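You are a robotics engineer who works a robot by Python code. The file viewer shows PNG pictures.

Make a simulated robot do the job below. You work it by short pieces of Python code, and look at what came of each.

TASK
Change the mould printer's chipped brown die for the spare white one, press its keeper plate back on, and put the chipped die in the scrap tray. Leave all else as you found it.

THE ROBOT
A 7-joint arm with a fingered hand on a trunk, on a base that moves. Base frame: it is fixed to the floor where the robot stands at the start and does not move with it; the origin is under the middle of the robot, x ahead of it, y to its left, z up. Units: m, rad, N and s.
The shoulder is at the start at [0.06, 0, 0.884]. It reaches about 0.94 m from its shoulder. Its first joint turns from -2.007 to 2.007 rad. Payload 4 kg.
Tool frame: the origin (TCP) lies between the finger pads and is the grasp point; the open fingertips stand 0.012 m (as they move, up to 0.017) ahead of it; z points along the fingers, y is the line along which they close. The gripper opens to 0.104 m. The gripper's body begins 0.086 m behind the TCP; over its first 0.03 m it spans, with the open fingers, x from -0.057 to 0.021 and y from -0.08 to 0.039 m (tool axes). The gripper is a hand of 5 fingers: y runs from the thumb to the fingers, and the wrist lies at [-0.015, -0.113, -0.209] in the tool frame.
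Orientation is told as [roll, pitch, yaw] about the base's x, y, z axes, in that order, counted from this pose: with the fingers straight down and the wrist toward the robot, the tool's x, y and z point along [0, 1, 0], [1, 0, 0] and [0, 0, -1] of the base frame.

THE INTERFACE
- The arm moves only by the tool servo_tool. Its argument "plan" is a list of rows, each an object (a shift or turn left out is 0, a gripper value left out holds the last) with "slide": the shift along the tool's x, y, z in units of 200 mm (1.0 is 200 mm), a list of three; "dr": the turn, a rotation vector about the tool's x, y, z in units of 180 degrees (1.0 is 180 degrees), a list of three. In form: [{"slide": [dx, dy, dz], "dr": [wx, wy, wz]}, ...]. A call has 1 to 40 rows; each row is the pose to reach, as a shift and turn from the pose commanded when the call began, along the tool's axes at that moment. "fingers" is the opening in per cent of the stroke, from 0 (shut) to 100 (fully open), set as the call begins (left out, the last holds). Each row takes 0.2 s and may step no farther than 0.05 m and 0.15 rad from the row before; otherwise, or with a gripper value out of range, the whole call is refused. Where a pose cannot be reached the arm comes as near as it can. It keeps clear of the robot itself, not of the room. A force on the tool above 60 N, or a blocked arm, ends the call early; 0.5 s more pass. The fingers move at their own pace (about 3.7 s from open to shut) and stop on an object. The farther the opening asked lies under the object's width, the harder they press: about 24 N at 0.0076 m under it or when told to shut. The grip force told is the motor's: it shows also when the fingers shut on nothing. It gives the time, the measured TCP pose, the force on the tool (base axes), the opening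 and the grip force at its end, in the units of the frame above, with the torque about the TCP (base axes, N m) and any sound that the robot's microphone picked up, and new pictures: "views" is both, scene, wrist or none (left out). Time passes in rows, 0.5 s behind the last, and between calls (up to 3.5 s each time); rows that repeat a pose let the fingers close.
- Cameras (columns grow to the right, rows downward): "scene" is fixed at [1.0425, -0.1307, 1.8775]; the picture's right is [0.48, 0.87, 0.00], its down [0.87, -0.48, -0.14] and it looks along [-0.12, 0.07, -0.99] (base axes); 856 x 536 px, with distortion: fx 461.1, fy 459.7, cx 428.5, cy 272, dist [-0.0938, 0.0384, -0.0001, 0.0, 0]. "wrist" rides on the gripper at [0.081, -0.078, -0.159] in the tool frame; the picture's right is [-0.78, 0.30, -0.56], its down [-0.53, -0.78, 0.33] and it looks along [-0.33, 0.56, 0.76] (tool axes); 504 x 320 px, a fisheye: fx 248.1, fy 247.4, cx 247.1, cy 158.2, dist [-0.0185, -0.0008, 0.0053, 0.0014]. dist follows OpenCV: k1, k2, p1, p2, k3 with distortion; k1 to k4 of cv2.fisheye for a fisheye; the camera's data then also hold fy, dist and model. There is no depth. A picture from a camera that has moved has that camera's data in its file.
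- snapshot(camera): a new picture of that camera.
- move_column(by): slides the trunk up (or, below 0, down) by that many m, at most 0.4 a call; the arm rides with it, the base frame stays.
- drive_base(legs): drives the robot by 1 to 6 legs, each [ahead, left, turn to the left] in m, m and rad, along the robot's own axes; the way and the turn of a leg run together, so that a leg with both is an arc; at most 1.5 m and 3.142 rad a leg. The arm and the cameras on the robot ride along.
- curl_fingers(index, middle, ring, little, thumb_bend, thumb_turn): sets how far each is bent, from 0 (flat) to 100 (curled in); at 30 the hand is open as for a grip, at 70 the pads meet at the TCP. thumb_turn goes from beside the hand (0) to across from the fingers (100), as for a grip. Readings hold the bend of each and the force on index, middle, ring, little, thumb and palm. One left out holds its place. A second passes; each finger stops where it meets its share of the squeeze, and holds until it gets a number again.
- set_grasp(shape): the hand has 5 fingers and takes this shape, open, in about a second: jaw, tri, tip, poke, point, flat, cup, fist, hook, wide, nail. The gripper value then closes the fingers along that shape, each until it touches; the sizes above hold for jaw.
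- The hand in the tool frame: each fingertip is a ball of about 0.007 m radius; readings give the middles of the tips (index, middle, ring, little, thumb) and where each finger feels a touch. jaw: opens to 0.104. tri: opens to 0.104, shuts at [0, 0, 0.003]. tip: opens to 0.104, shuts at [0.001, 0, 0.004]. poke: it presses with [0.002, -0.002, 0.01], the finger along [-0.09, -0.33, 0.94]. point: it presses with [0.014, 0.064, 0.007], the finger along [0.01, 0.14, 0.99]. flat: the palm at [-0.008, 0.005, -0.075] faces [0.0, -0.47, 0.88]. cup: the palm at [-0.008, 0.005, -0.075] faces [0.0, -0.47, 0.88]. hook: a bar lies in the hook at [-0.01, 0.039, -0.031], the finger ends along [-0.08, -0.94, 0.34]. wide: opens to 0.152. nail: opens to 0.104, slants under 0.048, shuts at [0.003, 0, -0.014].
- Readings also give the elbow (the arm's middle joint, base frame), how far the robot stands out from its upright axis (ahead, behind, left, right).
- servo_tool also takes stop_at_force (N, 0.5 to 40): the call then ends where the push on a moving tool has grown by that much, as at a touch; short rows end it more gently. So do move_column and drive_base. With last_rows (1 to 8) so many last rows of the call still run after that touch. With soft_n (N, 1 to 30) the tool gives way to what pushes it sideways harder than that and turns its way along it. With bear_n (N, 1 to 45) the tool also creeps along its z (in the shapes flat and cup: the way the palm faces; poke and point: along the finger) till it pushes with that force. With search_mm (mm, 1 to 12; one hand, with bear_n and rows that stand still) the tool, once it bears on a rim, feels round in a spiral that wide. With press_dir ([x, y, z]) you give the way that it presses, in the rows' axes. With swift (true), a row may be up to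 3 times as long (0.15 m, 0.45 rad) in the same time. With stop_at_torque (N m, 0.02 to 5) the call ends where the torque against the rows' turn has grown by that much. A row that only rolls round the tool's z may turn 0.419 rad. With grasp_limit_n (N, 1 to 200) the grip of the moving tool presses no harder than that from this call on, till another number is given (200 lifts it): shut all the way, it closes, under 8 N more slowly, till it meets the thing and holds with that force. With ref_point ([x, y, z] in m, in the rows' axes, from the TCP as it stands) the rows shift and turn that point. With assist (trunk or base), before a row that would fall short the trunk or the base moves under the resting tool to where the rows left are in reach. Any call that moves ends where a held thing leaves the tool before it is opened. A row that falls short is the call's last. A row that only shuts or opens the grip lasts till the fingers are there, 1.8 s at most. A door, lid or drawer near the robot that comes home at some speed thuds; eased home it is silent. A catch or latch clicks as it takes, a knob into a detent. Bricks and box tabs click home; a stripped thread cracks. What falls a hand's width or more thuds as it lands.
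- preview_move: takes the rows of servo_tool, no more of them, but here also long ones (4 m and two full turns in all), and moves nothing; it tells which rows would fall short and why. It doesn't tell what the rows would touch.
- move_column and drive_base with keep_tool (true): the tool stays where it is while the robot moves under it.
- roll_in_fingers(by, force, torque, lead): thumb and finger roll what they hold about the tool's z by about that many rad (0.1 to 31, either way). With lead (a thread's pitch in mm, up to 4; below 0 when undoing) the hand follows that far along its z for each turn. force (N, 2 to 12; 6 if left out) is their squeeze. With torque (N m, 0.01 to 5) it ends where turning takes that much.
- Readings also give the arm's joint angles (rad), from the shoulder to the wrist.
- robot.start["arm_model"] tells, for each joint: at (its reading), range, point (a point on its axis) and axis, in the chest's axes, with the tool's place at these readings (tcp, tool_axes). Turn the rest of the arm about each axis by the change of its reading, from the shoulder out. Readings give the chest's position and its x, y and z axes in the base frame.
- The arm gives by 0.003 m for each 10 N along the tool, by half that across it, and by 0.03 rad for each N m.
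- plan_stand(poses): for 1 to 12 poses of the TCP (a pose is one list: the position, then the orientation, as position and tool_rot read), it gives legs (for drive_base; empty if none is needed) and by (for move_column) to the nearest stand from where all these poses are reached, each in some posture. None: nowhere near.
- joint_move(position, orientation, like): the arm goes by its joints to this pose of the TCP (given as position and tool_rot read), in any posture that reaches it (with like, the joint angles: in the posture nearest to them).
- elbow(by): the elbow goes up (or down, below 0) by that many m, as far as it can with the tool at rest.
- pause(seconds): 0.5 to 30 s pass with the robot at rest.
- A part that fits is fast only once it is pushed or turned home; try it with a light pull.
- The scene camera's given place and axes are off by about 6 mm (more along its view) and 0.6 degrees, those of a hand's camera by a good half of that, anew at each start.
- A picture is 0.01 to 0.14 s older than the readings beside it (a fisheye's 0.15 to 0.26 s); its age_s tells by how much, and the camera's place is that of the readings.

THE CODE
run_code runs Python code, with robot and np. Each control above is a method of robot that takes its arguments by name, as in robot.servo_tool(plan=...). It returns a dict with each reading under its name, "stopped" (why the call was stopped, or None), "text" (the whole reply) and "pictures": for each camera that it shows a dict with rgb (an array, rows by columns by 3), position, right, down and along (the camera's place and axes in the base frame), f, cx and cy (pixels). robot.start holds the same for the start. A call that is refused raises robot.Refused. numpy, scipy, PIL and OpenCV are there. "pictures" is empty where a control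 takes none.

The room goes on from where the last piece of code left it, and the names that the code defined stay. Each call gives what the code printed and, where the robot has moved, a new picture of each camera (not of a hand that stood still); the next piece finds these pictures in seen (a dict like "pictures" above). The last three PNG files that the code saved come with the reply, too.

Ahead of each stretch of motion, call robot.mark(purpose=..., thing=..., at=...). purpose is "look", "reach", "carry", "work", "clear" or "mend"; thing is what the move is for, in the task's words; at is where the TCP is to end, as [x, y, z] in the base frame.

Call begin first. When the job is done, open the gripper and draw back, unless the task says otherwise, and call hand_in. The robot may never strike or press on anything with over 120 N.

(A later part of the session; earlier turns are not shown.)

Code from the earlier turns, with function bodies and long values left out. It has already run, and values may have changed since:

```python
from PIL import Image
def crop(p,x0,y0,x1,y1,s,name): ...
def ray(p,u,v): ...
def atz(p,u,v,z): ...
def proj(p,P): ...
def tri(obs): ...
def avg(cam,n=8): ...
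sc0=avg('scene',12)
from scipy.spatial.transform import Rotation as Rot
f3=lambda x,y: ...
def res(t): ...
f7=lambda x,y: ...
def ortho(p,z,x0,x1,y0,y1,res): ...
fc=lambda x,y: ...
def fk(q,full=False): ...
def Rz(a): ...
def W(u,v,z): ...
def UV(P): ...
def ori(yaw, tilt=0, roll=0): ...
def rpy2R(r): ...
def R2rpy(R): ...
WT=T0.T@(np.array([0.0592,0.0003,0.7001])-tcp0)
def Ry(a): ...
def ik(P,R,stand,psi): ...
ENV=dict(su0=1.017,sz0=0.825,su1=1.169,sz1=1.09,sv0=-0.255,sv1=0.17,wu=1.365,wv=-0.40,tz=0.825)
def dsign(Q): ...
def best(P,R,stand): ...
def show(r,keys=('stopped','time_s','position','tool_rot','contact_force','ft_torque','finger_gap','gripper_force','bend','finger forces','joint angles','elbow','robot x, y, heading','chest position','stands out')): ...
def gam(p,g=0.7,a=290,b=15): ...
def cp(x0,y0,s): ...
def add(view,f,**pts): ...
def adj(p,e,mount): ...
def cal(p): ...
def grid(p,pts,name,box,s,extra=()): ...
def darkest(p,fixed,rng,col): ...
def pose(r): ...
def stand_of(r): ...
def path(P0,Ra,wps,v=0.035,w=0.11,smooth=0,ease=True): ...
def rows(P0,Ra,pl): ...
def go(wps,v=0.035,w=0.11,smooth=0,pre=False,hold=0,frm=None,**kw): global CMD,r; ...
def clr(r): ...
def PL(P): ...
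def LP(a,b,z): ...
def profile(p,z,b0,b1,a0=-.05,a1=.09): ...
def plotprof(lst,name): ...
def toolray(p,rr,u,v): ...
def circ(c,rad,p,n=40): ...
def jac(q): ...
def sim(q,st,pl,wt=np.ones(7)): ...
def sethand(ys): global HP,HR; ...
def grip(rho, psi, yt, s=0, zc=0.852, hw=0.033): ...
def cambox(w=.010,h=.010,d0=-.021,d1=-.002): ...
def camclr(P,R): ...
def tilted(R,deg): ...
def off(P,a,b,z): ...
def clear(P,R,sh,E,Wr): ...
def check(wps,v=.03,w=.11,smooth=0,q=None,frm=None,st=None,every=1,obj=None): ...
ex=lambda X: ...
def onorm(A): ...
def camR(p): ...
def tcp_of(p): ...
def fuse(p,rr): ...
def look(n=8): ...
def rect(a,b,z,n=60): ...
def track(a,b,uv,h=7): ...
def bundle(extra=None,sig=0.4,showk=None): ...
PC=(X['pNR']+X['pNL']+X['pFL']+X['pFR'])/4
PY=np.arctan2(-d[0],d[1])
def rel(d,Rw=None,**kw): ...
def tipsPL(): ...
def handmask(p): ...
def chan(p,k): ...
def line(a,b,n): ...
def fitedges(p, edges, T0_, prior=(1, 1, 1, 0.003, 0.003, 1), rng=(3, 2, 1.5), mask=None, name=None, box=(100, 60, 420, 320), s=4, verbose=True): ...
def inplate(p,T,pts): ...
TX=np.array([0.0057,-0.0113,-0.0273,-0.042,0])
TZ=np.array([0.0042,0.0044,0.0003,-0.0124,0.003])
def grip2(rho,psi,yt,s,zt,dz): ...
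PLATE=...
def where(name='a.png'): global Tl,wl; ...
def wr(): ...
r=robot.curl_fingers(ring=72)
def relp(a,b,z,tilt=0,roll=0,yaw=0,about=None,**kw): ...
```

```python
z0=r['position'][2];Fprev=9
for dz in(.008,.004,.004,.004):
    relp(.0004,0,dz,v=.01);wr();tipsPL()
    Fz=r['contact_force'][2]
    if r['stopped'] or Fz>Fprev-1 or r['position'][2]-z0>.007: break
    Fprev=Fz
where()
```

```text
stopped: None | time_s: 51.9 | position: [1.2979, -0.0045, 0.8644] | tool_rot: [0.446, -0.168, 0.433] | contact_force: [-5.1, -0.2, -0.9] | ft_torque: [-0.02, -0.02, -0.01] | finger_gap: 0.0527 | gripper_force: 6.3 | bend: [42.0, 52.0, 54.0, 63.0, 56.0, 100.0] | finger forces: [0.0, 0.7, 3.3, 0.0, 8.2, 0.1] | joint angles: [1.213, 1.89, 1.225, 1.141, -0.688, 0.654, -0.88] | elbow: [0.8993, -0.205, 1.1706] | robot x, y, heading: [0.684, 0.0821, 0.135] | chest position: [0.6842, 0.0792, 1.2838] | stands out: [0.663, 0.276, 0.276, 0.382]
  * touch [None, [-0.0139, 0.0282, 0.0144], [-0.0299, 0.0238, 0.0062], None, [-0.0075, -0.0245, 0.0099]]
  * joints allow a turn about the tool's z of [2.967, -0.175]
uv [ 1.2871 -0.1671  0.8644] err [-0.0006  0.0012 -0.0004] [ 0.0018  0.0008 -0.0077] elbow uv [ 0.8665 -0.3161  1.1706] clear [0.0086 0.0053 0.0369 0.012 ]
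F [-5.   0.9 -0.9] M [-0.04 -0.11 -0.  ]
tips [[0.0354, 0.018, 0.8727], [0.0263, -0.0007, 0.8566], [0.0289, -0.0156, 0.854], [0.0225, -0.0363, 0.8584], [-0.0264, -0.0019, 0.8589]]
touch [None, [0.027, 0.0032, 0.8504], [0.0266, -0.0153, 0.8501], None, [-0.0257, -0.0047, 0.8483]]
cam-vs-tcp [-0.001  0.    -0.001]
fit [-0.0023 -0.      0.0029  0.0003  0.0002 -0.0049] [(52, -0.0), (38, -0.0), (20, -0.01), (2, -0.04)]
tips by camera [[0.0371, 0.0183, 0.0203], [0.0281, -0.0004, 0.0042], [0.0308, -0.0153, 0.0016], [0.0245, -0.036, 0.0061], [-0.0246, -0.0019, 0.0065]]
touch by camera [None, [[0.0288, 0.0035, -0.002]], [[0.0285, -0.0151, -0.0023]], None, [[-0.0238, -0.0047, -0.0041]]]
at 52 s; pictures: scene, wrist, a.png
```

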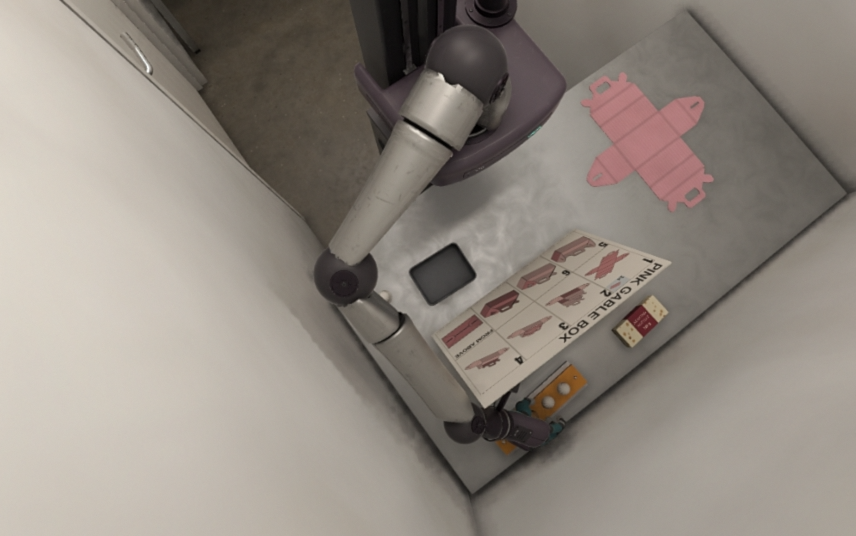

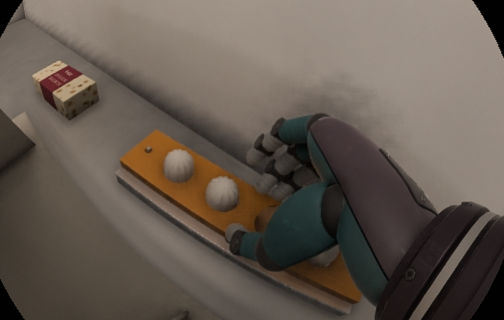

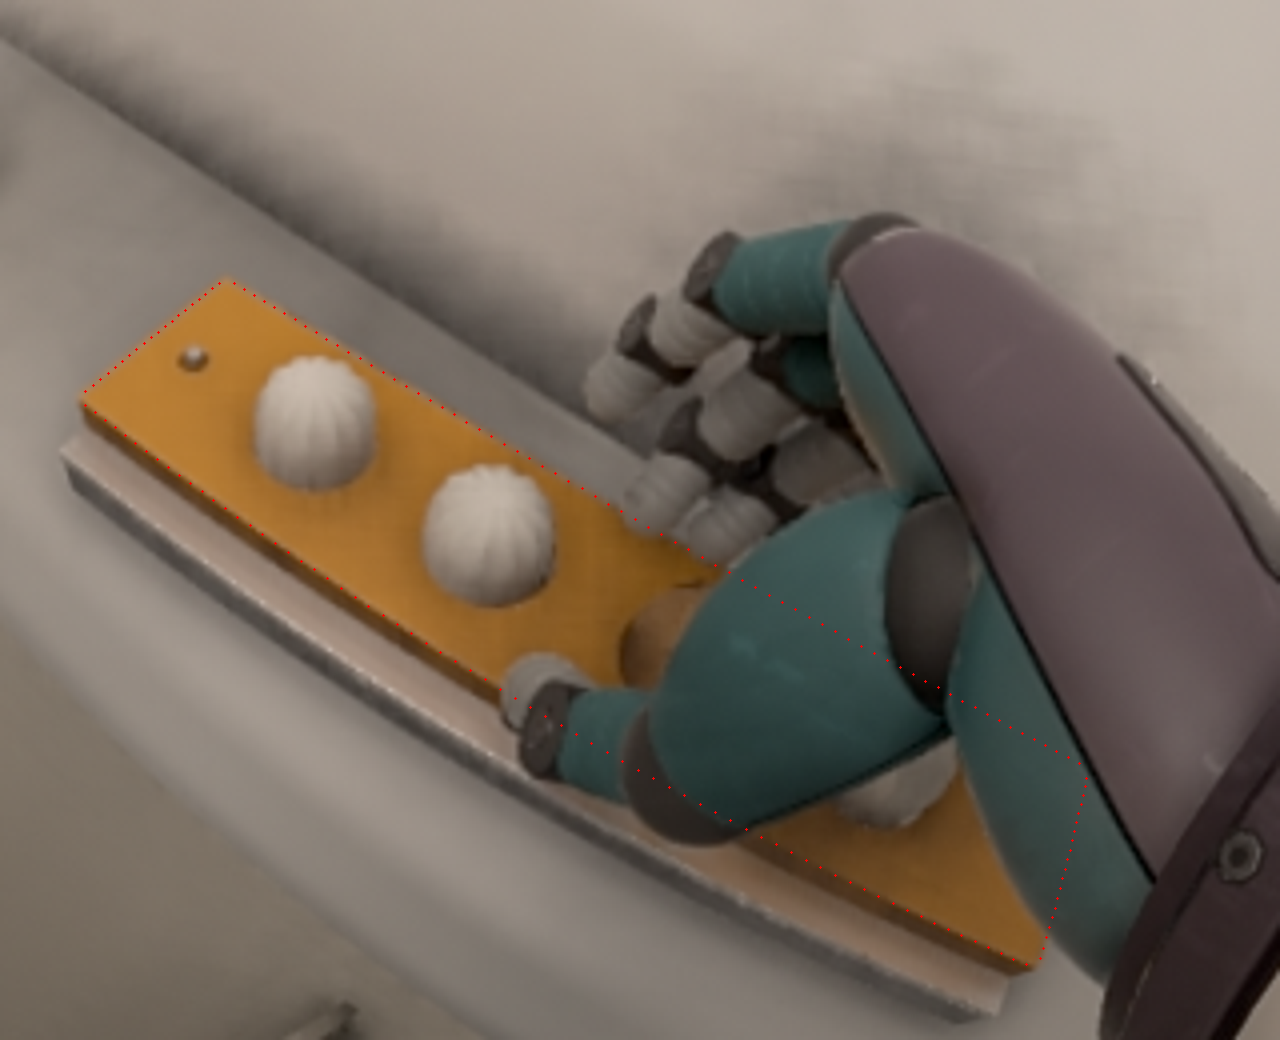

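```python
P,R=pose(r)
sethand([.046,.046,.046,.047,-.046])
def endpose(b,z,tilt=20,a=0,roll=0,yaw=90):
    Re=ori(np.degrees(PY)+yaw,tilt,roll);return LP(a,b,z)-Re@np.array([-0.007,0.046,0.004]),Re
PE,RE=endpose(.119+.007+.006,.845)
print(PL(PE+np.stack([TX,[.046]*4+[-.046],TZ],1)@RE.T))
wp=[(off(P,-.005,0,.028),tilted(R,10)),(off(P,-.014,0,.085),tilted(R,15)),(off(P,-.012,.04,.12),ori(np.degrees(PY)+55,17,12)),(off(PE,0,0,.08),RE),(off(PE,0,0,.04),RE),(PE,RE)]
_=check(wp,v=.02,w=.1,smooth=1)
print(best(PE,RE,stand_of(r)))
```

```text
[[-0.0127  0.1319  0.8448]
 [ 0.0043  0.1319  0.8446]
 [ 0.0203  0.1333  0.8485]
 [ 0.035   0.1376  0.8604]
 [-0.007   0.0459  0.8774]]
0 [ 1.286 -0.167  0.872] E [ 0.873 -0.319  1.189] clr [0.009 0.002 0.034 0.011] [ 1.19  1.85  1.2   1.15 -0.69  0.67 -0.81]  
1 [ 1.283 -0.168  0.888] E [ 0.886 -0.321  1.216] clr [0.008 0.003 0.032 0.009] [ 1.16  1.77  1.16  1.15 -0.68  0.71 -0.7 ]  
2 [ 1.28  -0.168  0.906] E [ 0.893 -0.322  1.237] clr [0.008 0.004 0.031 0.016] [ 1.14  1.7   1.14  1.17 -0.67  0.74 -0.63]  
3 [ 1.277 -0.168  0.925] E [ 0.894 -0.324  1.256] clr [0.016 0.007 0.029 0.029] [ 1.14  1.65  1.13  1.19 -0.66  0.77 -0.57]  
4 [ 1.274 -0.168  0.942] E [ 0.896 -0.324  1.271] clr [0.025 0.009 0.029 0.043] [ 1.14  1.61  1.13  1.21 -0.66  0.8  -0.54]  
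5 [ 1.273 -0.165  0.952] E [ 0.903 -0.321  1.28 ] clr [0.033 0.009 0.032 0.053] [ 1.12  1.58  1.14  1.2  -0.66  0.84 -0.56]  
6 [ 1.273 -0.161  0.956] E [ 0.912 -0.316  1.285] clr [0.043 0.007 0.037 0.057] [ 1.09  1.57  1.14  1.19 -0.68  0.89 -0.6 ]  
7 [ 1.273 -0.157  0.96 ] E [ 0.922 -0.311  1.289] clr [0.053 0.004 0.042 0.062] [ 1.06  1.56  1.14  1.17 -0.7   0.94 -0.65]  
8 [ 1.273 -0.152  0.963] E [ 0.931 -0.305  1.294] clr [0.063 0.003 0.048 0.066] [ 1.03  1.54  1.15  1.16 -0.72  0.98 -0.7 ]  
9 [ 1.272 -0.148  0.967] E [ 0.94  -0.299  1.299] clr [0.073 0.002 0.054 0.07 ] [ 0.99  1.53  1.15  1.14 -0.74  1.03 -0.75]  
10 [ 1.272 -0.144  0.971] E [ 0.949 -0.293  1.304] clr [0.081 0.001 0.06  0.074] [ 0.96  1.51  1.15  1.13 -0.76  1.06 -0.79]  
11 [ 1.272 -0.14   0.974] E [ 0.958 -0.286  1.309] clr [0.088 0.002 0.067 0.078] [ 0.93  1.5   1.15  1.13 -0.78  1.1  -0.84]  
12 [ 1.272 -0.136  0.978] E [ 0.966 -0.279  1.315] clr [0.091 0.003 0.074 0.082] [ 0.9   1.48  1.14  1.12 -0.8   1.13 -0.88]  
13 [ 1.272 -0.131  0.981] E [ 0.973 -0.272  1.32 ] clr [0.091 0.004 0.081 0.086] [ 0.87  1.47  1.14  1.12 -0.82  1.16 -0.93]  
14 [ 1.272 -0.126  0.981] E [ 0.979 -0.267  1.322] clr [0.092 0.005 0.086 0.085] [ 0.85  1.46  1.14  1.13 -0.85  1.18 -0.98]  
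15 [ 1.273 -0.119  0.977] E [ 0.983 -0.264  1.321] clr [0.093 0.007 0.089 0.078] [ 0.83  1.46  1.14  1.15 -0.87  1.17 -1.04]  
16 [ 1.274 -0.112  0.971] E [ 0.987 -0.261  1.319] clr [0.095 0.01  0.092 0.07 ] [ 0.82  1.47  1.14  1.17 -0.9   1.16 -1.1 ]  
17 [ 1.274 -0.105  0.965] E [ 0.99  -0.258  1.318] clr [0.096 0.014 0.095 0.062] [ 0.81  1.47  1.14  1.18 -0.93  1.15 -1.16]  
18 [ 1.275 -0.097  0.959] E [ 0.993 -0.255  1.316] clr [0.094 0.018 0.098 0.053] [ 0.8   1.48  1.14  1.2  -0.96  1.14 -1.22]  
19 [ 1.276 -0.09   0.953] E [ 0.996 -0.252  1.314] clr [0.092 0.023 0.101 0.044] [ 0.79  1.48  1.14  1.23 -0.99  1.12 -1.28]  
20 [ 1.277 -0.084  0.945] E [ 0.999 -0.249  1.311] clr [0.088 0.025 0.104 0.034] [ 0.77  1.49  1.13  1.24 -1.02  1.11 -1.33]  
21 [ 1.277 -0.081  0.932] E [ 1.002 -0.247  1.304] clr [0.082 0.027 0.106 0.021] [ 0.76  1.51  1.12  1.24 -1.04  1.09 -1.36]  
22 [ 1.277 -0.08   0.913] E [ 1.005 -0.245  1.293] clr [0.067 0.027 0.108 0.01 ] [ 0.75  1.55  1.11  1.22 -1.05  1.07 -1.38]  
23 [ 1.277 -0.08   0.894] E [ 1.007 -0.242  1.281] clr [0.052 0.027 0.111 0.004] [ 0.74  1.58  1.09  1.2  -1.07  1.05 -1.39]  
24 [ 1.277 -0.08   0.874] E [ 1.01  -0.239  1.268] clr [0.036 0.027 0.114 0.013] [ 0.73  1.62  1.08  1.17 -1.08  1.03 -1.41]  
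25 [ 1.277 -0.08   0.864] E [ 1.011 -0.237  1.262] clr [0.029 0.027 0.116 0.018] [ 0.73  1.63  1.07  1.15 -1.08  1.02 -1.41]  
(np.float64(0.06379082239563874), -10, array([0.064, 0.027, 0.251, 0.018]), array([ 0.1 ,  1.32, -0.17,  1.15,  0.62,  0.85, -2.26]))
at 52 s; pictures: none, as the robot has not moved
```

```python
PE,RE=endpose(.119+.007+.006,.845,roll=7)
wp=[(off(P,-.006,0,.028),tilted(R,10)),(off(P,-.02,0,.085),tilted(R,15)),(off(P,-.02,.04,.105),ori(np.degrees(PY)+55,17,14)),(off(PE,0,0,.065),RE),(off(PE,0,0,.025),RE)]
_=check(wp,v=.02,w=.12,smooth=1,every=2)
robot.mark(purpose='mend',thing='keeper plate',at=PE.tolist())
go(wp,v=.02,w=.12,smooth=1,fingers=74,hold=1);tipsPL()
wl=look();grid(cal(wl),np.vstack([rect(.026,.119,PC[2]),rect(.0345,.119,PC[2]-.0105)]),'a.png',(0,0,504,320),3)
```

```text
0 [ 1.285 -0.167  0.874] E [ 0.875 -0.32   1.192] clr [0.008 0.002 0.033 0.011] [ 1.19  1.84  1.19  1.15 -0.68  0.67 -0.8 ]  
2 [ 1.277 -0.168  0.911] E [ 0.892 -0.323  1.243] clr [0.01  0.008 0.03  0.017] [ 1.15  1.69  1.14  1.18 -0.67  0.75 -0.61]  
4 [ 1.269 -0.167  0.944] E [ 0.893 -0.325  1.274] clr [0.023 0.014 0.028 0.042] [ 1.15  1.6   1.13  1.23 -0.66  0.8  -0.55]  
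6 [ 1.266 -0.159  0.954] E [ 0.914 -0.315  1.286] clr [0.043 0.012 0.038 0.054] [ 1.08  1.57  1.14  1.19 -0.69  0.92 -0.63]  
8 [ 1.265 -0.149  0.959] E [ 0.937 -0.301  1.294] clr [0.064 0.008 0.052 0.062] [ 1.    1.54  1.14  1.15 -0.73  1.03 -0.75]  
10 [ 1.265 -0.139  0.964] E [ 0.96  -0.285  1.303] clr [0.084 0.009 0.068 0.069] [ 0.93  1.52  1.14  1.12 -0.78  1.12 -0.87]  
12 [ 1.265 -0.128  0.966] E [ 0.979 -0.268  1.31 ] clr [0.093 0.01  0.085 0.073] [ 0.85  1.5   1.13  1.11 -0.83  1.19 -0.99]  
14 [ 1.27  -0.111  0.955] E [ 0.997 -0.252  1.304] clr [0.096 0.008 0.101 0.064] [ 0.78  1.51  1.13  1.09 -0.89  1.22 -1.14]  
16 [ 1.275 -0.093  0.94 ] E [ 1.012 -0.236  1.297] clr [ 0.091 -0.     0.117  0.051] [ 0.72  1.53  1.12  1.09 -0.94  1.24 -1.29]  
18 [ 1.279 -0.081  0.918] E [ 1.023 -0.224  1.286] clr [ 0.077 -0.004  0.129  0.038] [ 0.67  1.57  1.11  1.07 -0.99  1.23 -1.4 ]  
20 [ 1.28 -0.08  0.89] E [ 1.027 -0.218  1.268] clr [ 0.055 -0.004  0.135  0.032] [ 0.65  1.62  1.09  1.03 -1.01  1.2  -1.43]  
stopped: None | time_s: 56.6 | position: [1.2803, 0.0803, 0.895] | tool_rot: [0.126, 0.345, 1.826] | contact_force: [-0.4, 1.0, 0.6] | ft_torque: [-0.01, 0.05, 0.0] | finger_gap: 0.078 | gripper_force: 0.1 | bend: [40.0, 40.0, 40.0, 43.0, 40.0, 99.0] | finger forces: [0.1, 0.0, 0.1, 0.1, 0.0, 0.0] | joint angles: [0.644, 1.609, 1.089, 1.009, -0.991, 1.211, -1.445] | elbow: [1.0455, -0.083, 1.2683] | robot x, y, heading: [0.6837, 0.0821, 0.135] | chest position: [0.6781, 0.0792, 1.2836] | stands out: [0.688, 0.277, 0.276, 0.288]
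  * joints allow a turn about the tool's z of [0.873, -1.571]
  * the wrist leant on something, up to 38 N 
  * hardest press of base, trunk or arm so far 33 N
uv [ 1.2803 -0.0808  0.895 ] err [ 0.0008 -0.0008  0.0048] [ 0.0022 -0.0032 -0.0002] elbow uv [ 1.0269 -0.2134  1.2683] clear [ 0.0582 -0.0039  0.1396  0.0328]
tips [[-0.0119, 0.1304, 0.876], [0.0045, 0.1308, 0.8749], [0.0217, 0.1324, 0.8764], [0.0368, 0.1344, 0.8869], [-0.0024, 0.0442, 0.9081]]
cam-vs-tcp [-0.0006 -0.0009 -0.0006]
at 57 s; hardest press of base, trunk or arm so far: 33 N; pictures: scene, wrist, a.png
```

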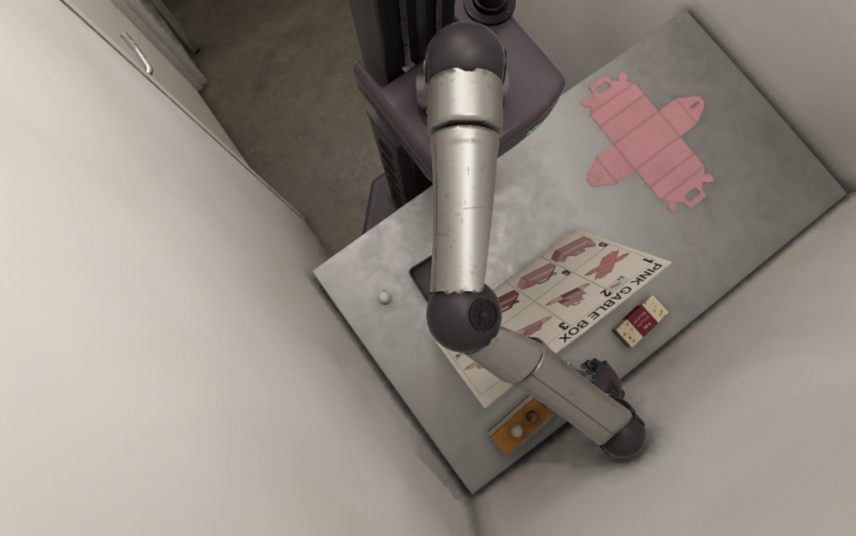

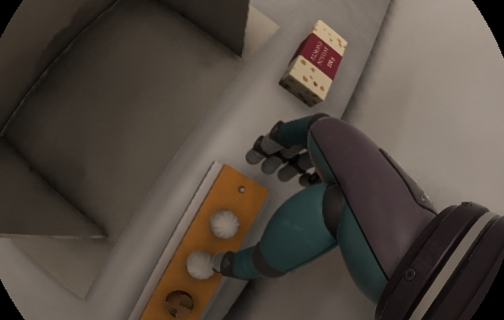

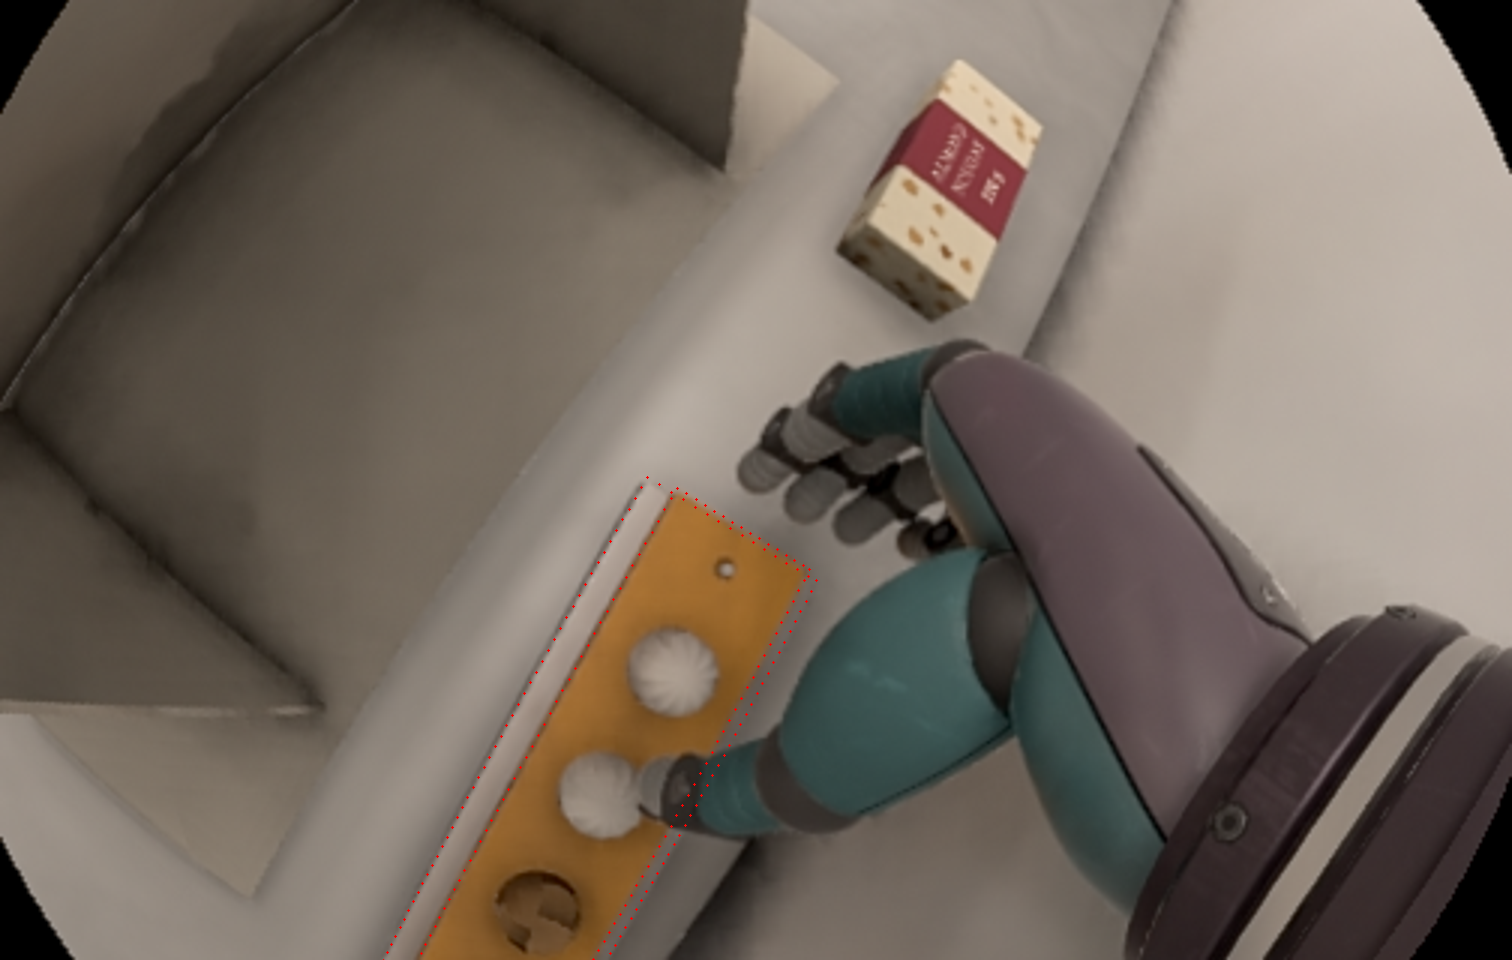

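```python
PE,RE=endpose(.119+.007+.005,.845,roll=2.5)
robot.mark(purpose='mend',thing='keeper plate',at=off(PE,0,0,.025).tolist())
go([(off(PE,0,0,.023),RE)],v=.01,w=.05,frm=CMD,hold=2);tipsPL()
_go=go
def go(wps,v=0.035,w=0.11,smooth=0,frm=None,lim=(.004,.002,.01,.004),obj=None,**kw):
    P0,Ra=pose(r) if frm is None else frm;st=stand_of(r);pl=path(P0,Ra,wps,v,w,smooth)
    sh=np.array([st[0],st[1],st[3]])+Rz(st[2])@[.0596,0,0];o=sim(r['joint angles'],st,pl)
    C=np.array([clear(P,R,sh,E,P+R@WT) for (P,R),(q,E,e) in zip(pl,o)]).min(0);em=max(x[2] for x in o)
    print('min clearances',C.round(3),'rows',len(pl))
    assert (C>=np.array(lim)).all() and em<.003,('NOT MOVED',C,em)
    if obj is not None:
        Q=np.vstack([UV(P+obj@R.T) for P,R in pl]);m=(dsign(Q).min(),ENV['wu']-Q[:,0].max(),Q[:,1].min()-ENV['wv']);print('obj',np.round(m,3));assert min(m)>.008,'NOT MOVED'
    return _go(wps,v=v,w=w,smooth=smooth,frm=frm,**kw)
wl=look();grid(cal(wl),np.vstack([rect(.026,.119,PC[2]),rect(.0345,.119,PC[2]-.0105)]),'a.png',(100,100,360,320),5)
```

```text
stopped: None | time_s: 57.8 | position: [1.28, 0.0809, 0.8891] | tool_rot: [0.049, 0.349, 1.8] | contact_force: [0.0, 0.0, -0.4] | ft_torque: [0.01, -0.05, -0.01] | finger_gap: 0.078 | gripper_force: 0.0 | bend: [40.0, 40.0, 40.0, 43.0, 40.0, 99.0] | finger forces: [0.0, 0.0, 0.1, 0.1, 0.0, 0.0] | joint angles: [0.716, 1.606, 1.105, 1.131, -1.065, 1.11, -1.407] | elbow: [1.0318, -0.105, 1.2703] | robot x, y, heading: [0.6841, 0.0821, 0.135] | chest position: [0.6865, 0.0802, 1.2842] | stands out: [0.671, 0.276, 0.276, 0.308]
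  * mean force [0.35, 0.01, 0.2]
  * joints allow a turn about the tool's z of [0.698, -1.745]
  * the wrist leant on something, up to 31 N 
  * hardest press of base, trunk or arm so far 33 N
uv [ 1.28   -0.0802  0.8891] err [0.0018 0.0011 0.0013] [-0.0008  0.0023  0.    ] elbow uv [ 1.0105 -0.2335  1.2703] clear [0.05   0.0132 0.1195 0.0156]
tips [[-0.0107, 0.131, 0.8695], [0.0058, 0.1315, 0.8696], [0.0228, 0.133, 0.8723], [0.0371, 0.1351, 0.8839], [-0.0035, 0.0449, 0.9024]]
cam-vs-tcp [ 0.0015 -0.0021 -0.0012]
at 58 s; hardest press of base, trunk or arm so far: 33 N; pictures: scene, wrist, a.png
```

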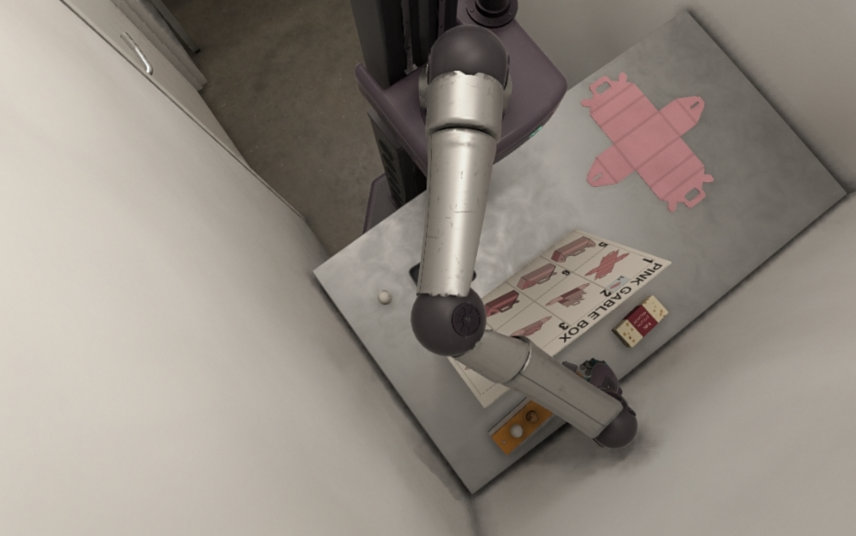

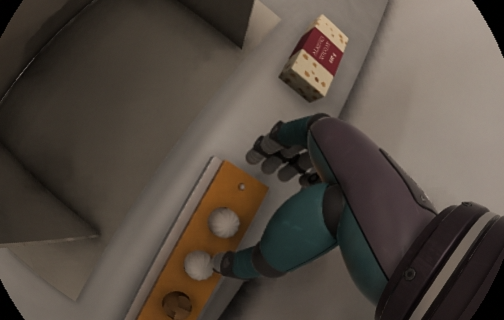

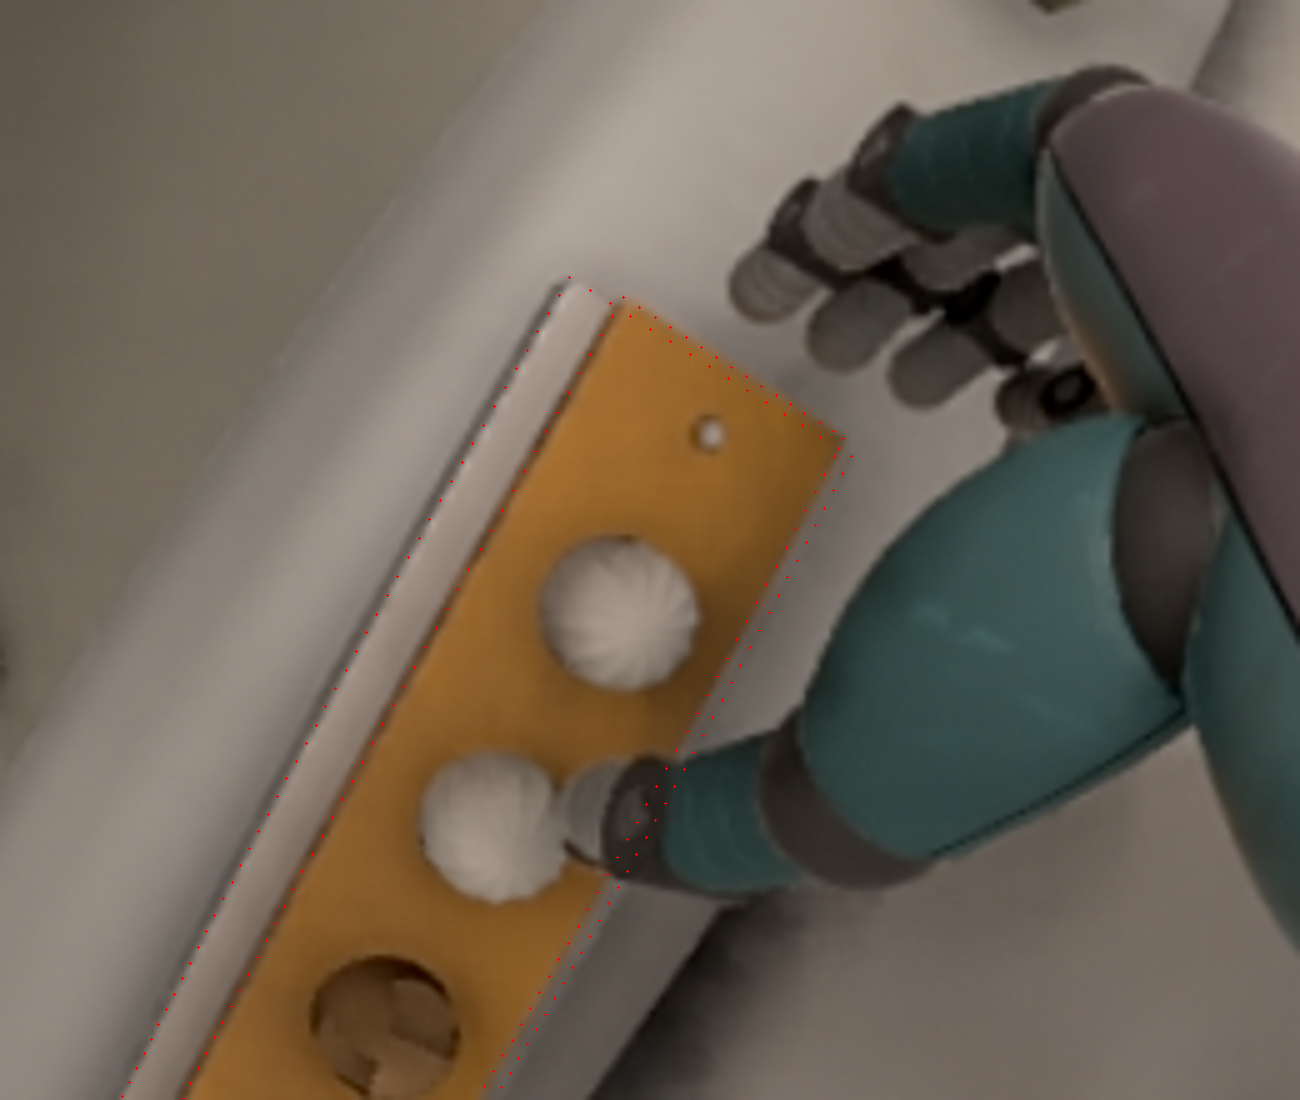

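```python
ENV['wu']=1.363
P,R=pose(r)
robot.mark(purpose='work',thing='keeper plate',at=off(P,-.003,-.02,-.026).tolist())
go([(off(P,-.003,-.002,-.026),R)],v=.012);tipsPL()
relp(0,-.022,0,v=.004,stop_at_force=22);tipsPL();wr();print(r['fingertips'])
wl=look();grid(cal(wl),np.vstack([rect(.026,.119,PC[2]),rect(.0345,.119,PC[2]-.0105)]),'a.png',(100,100,360,320),5)
```

```text
min clearances [0.03  0.015 0.119 0.016] rows 4
stopped: None | time_s: 59.1 | position: [1.2801, 0.0761, 0.8654] | tool_rot: [0.05, 0.349, 1.8] | contact_force: [-0.4, -0.1, 0.5] | ft_torque: [0.0, -0.03, -0.03] | finger_gap: 0.078 | gripper_force: 0.1 | bend: [40.0, 40.0, 40.0, 43.0, 40.0, 99.0] | finger forces: [0.2, 0.0, 0.1, 0.0, 0.0, 0.0] | joint angles: [0.707, 1.646, 1.08, 1.1, -1.072, 1.08, -1.431] | elbow: [1.0335, -0.1036, 1.2556] | robot x, y, heading: [0.6841, 0.0821, 0.135] | chest position: [0.6863, 0.0802, 1.2842] | stands out: [0.668, 0.276, 0.276, 0.305]
  * joints allow a turn about the tool's z of [0.698, -1.745]
  * hardest press of base, trunk or arm so far 33 N
uv [ 1.2795 -0.0849  0.8654] err [ 0.0026 -0.0022  0.0023] [-0.0002  0.0009 -0.0003] elbow uv [ 1.0124 -0.2323  1.2556] clear [0.0315 0.0145 0.1207 0.0255]
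tips [[-0.0116, 0.1263, 0.8458], [0.0049, 0.1267, 0.8459], [0.0219, 0.1283, 0.8486], [0.0362, 0.1303, 0.8602], [-0.0044, 0.0402, 0.8787]]
min clearances [0.032 0.013 0.116 0.026] rows 7
stopped: None | time_s: 61.2 | position: [1.2816, 0.0635, 0.8628] | tool_rot: [0.047, 0.338, 1.805] | contact_force: [-3.4, 12.4, -1.6] | ft_torque: [0.22, 0.03, 0.08] | finger_gap: 0.0792 | gripper_force: 0.1 | bend: [40.0, 40.0, 41.0, 42.0, 40.0, 99.0] | finger forces: [5.6, 5.1, 1.9, 0.1, 0.0, 0.0] | joint angles: [0.726, 1.653, 1.082, 1.072, -1.049, 1.096, -1.485] | elbow: [1.0307, -0.1077, 1.2555] | robot x, y, heading: [0.6841, 0.0822, 0.135] | chest position: [0.6851, 0.0817, 1.285] | stands out: [0.668, 0.276, 0.276, 0.308]
  * touch [[0.0059, 0.0418, 0.0059], [-0.0114, 0.0421, 0.0059], [-0.0269, 0.0412, 0.0017], None, None]
  * joints allow a turn about the tool's z of [0.698, -1.745]
  * hardest press of base, trunk or arm so far 33 N
uv [ 1.2795 -0.0976  0.8628] err [-0.0031  0.0089 -0.0026] [ 0.0114 -0.0002  0.006 ] elbow uv [ 1.0091 -0.236   1.2555] clear [0.0292 0.0147 0.117  0.0269]
tips [[-0.013, 0.1139, 0.8436], [0.004, 0.1153, 0.8434], [0.0195, 0.116, 0.8455], [0.0351, 0.1197, 0.8583], [-0.0049, 0.0274, 0.876]]
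touch [[-0.0132, 0.1099, 0.8436], [0.0041, 0.1103, 0.8428], [0.0197, 0.111, 0.8463], None, None]
F [-0.7 12.8 -1.6] M [-0.11 -0.04  0.05]
[[0.0057, 0.0455, 0.0046], [-0.0113, 0.0466, 0.0037], [-0.0267, 0.0462, 0.0008], [-0.0418, 0.0452, -0.0131], [-0.0004, -0.0469, 0.0025]]
cam-vs-tcp [-0.0003 -0.0013 -0.0013]
at 61 s; hardest press of base, trunk or arm so far: 33 N; pictures: scene, wrist, a.png
```

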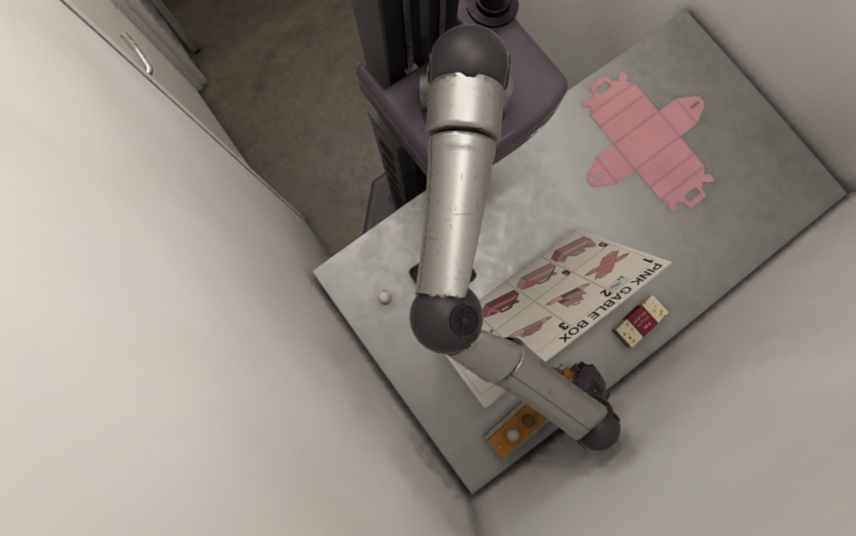

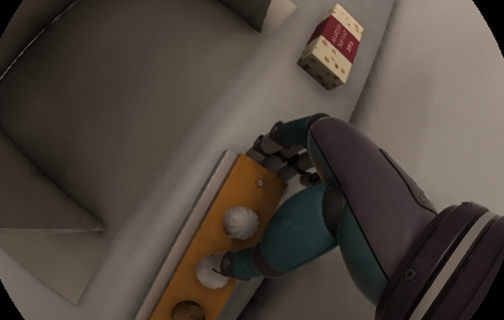

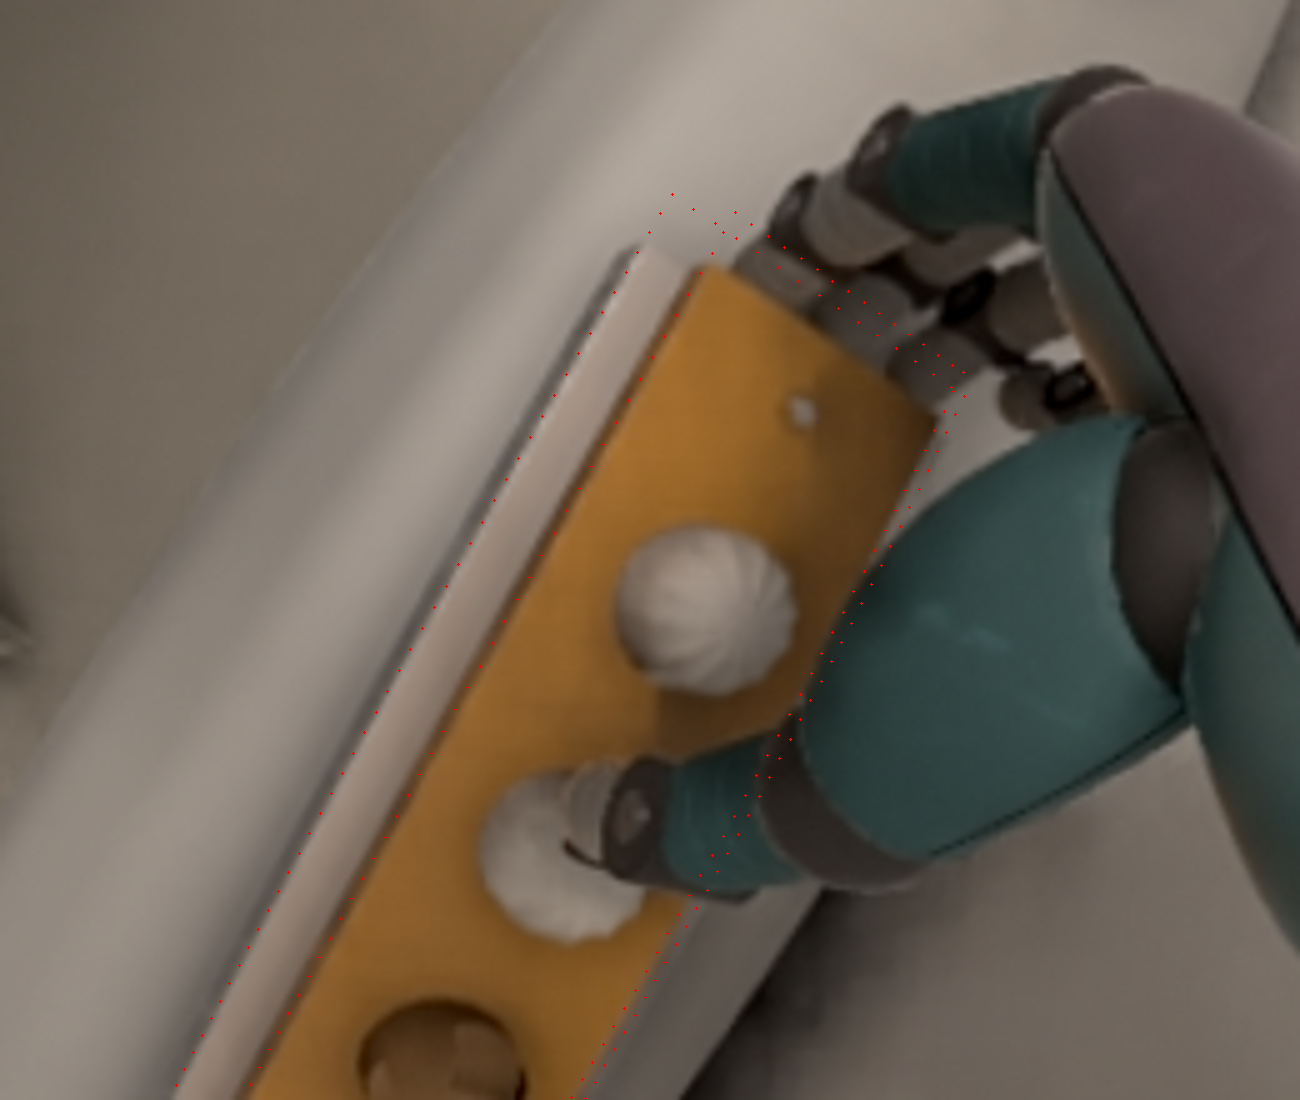

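```python
PC0=PC.copy();PY0=PY
P,R=pose(r)
robot.mark(purpose='work',thing='mould printer',at=off(P,0,-.087,0).tolist())
relp(0,-.087,0,tilt=-1.5,about=LP(0,.11,.844),v=.008);tipsPL();wr()
wl=look()
Tl=fitedges(cal(wl),PLATE[:3],(LP(0,-.096,.8505),Rz(PY)),prior=(1,1,.002,.002,.002,1),rng=(8,4,2),name='a.png',box=(0,0,504,320),s=3)
print(UV(Tl[0]),np.degrees(np.arctan2(Tl[1][1,0],Tl[1][0,0])))
```

```text
min clearances [0.024 0.014 0.101 0.027] rows 12
stopped: None | time_s: 64.4 | position: [1.2992, -0.0232, 0.8635] | tool_rot: [0.027, 0.336, 1.8] | contact_force: [-4.5, 10.2, -1.9] | ft_torque: [0.16, 0.1, 0.1] | finger_gap: 0.0781 | gripper_force: 0.1 | bend: [40.0, 40.0, 40.0, 42.0, 40.0, 99.0] | finger forces: [5.2, 5.6, 0.6, 0.1, 0.0, 0.0] | joint angles: [0.796, 1.679, 1.103, 0.908, -1.023, 1.182, -1.7] | elbow: [1.0149, -0.1274, 1.2443] | robot x, y, heading: [0.6841, 0.0821, 0.135] | chest position: [0.6855, 0.082, 1.285] | stands out: [0.665, 0.276, 0.276, 0.323]
  * touch [[0.0061, 0.0413, 0.0048], [-0.0108, 0.0412, 0.0057], [-0.0271, 0.0408, 0.0021], None, None]
  * joints allow a turn about the tool's z of [0.873, -1.396]
  * heard pop
  * hardest press of base, trunk or arm so far 33 N
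uv [ 1.286  -0.1858  0.8635] err [-0.0003 -0.0016  0.0009] [0.0007 0.0077 0.0016] elbow uv [ 0.9909 -0.2536  1.2443] clear [0.0242 0.0124 0.0994 0.03  ]
tips [[-0.0138, 0.0254, 0.8443], [0.0029, 0.0267, 0.8445], [0.0185, 0.0285, 0.8474], [0.0341, 0.0319, 0.8599], [-0.0067, -0.0606, 0.8766]]
touch [[-0.0141, 0.0214, 0.8455], [0.0027, 0.0211, 0.8443], [0.0191, 0.0221, 0.8474], None, None]
F [-2.2 10.9 -1.9] M [ 0.02  0.01 -0.02]
cam-vs-tcp [-0.0001 -0.001   0.0001]
fit [ 0.0025 -0.0029  0.0011 -0.0003 -0.      0.0268] [(45, -0.0), (15, -0.02), (20, 0.0)]
[ 1.303  -0.2676  0.8516] 13.70379293399704
at 64 s; hardest press of base, trunk or arm so far: 33 N; pictures: scene, wrist, a.png
```

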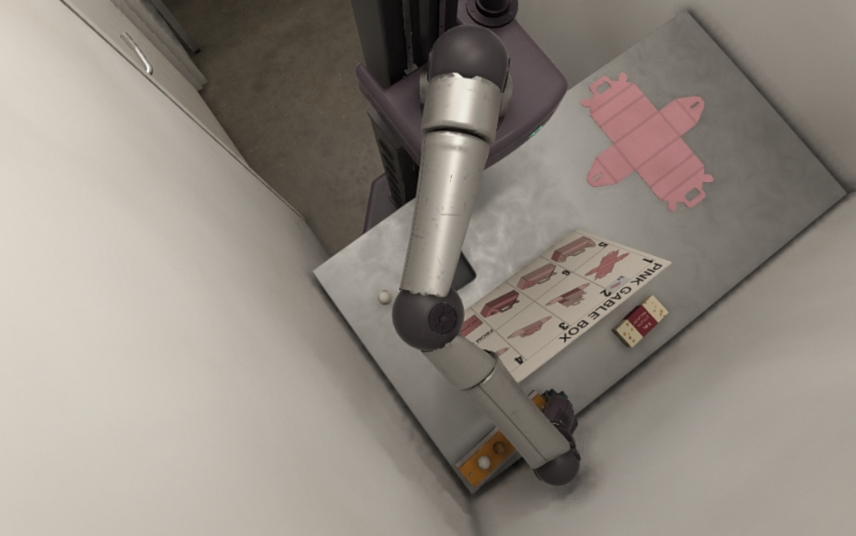

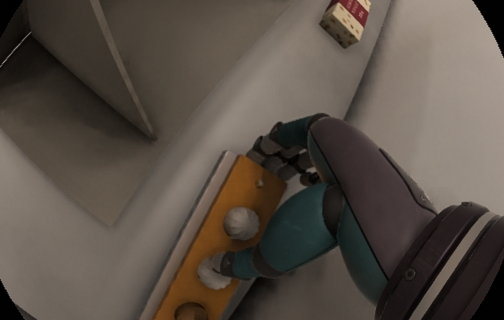

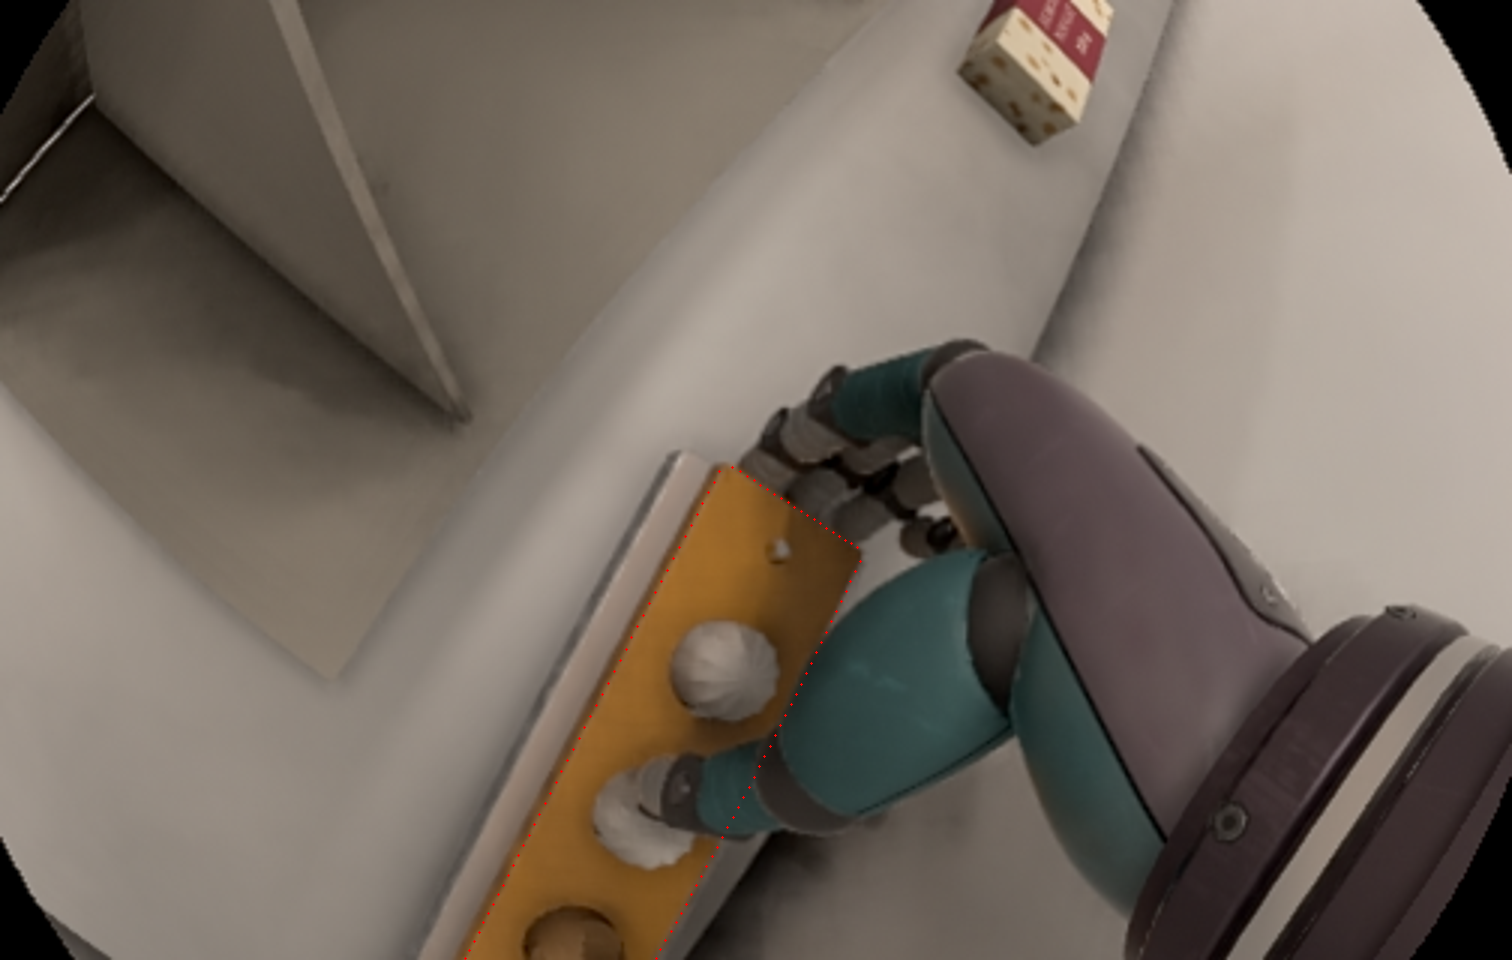

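```python
sc5=avg('scene',12);wl=look()
a=Image.fromarray(gam(sc5)).crop((440,400,540,500)).resize((800,800),Image.BICUBIC);b=Image.fromarray(gam(sc0)).crop((473,365,573,465)).resize((800,800),Image.BICUBIC)
Image.fromarray(np.hstack([a,b])).save('a.png')
crop(gam(wl,.6),130,135,310,320,7,'b.png')
print(r['text'])
```

```text
cam-vs-tcp [-0.0001 -0.001   0.0001]
time_s: 64.4
position: [1.2992, -0.0232, 0.8635]
tool_rot: [0.027, 0.336, 1.8]
contact_force: [-4.5, 10.2, -1.9]
ft_torque: [0.16, 0.1, 0.1]
finger_gap: 0.0781
gripper_force: 0.1
shape: jaw
bend: [40.0, 40.0, 40.0, 42.0, 40.0, 99.0]
finger forces: [5.2, 5.6, 0.6, 0.1, 0.0, 0.0]
fingertips: [[0.0057, 0.0455, 0.0046], [-0.011, 0.0464, 0.0036], [-0.0265, 0.0469, 0.0], [-0.0418, 0.0457, -0.0133], [0.0001, -0.0465, 0.0024]]
touch: [[0.0061, 0.0413, 0.0048], [-0.0108, 0.0412, 0.0057], [-0.0271, 0.0408, 0.0021], -, -]
joint angles: [0.796, 1.679, 1.103, 0.908, -1.023, 1.182, -1.7]
elbow: [1.0149, -0.1274, 1.2443]
joints allow a turn about the tool's z of: [0.873, -1.396]
trunk travel left (down, up): [-0.864, 0.126]
robot x, y, heading: [0.6841, 0.0821, 0.135]
stands out: [0.665, 0.276, 0.276, 0.323]
chest position: [0.6855, 0.082, 1.285]
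chest axes: [[0.9914, 0.1306, -0.0017], [-0.1306, 0.9914, -0.0007], [0.0016, 0.0009, 1.0]]
heard: pop
hardest press of base, trunk or arm so far: 33 N
at 64 s; hardest press of base, trunk or arm so far: 33 N; pictures: a.png, b.png
```

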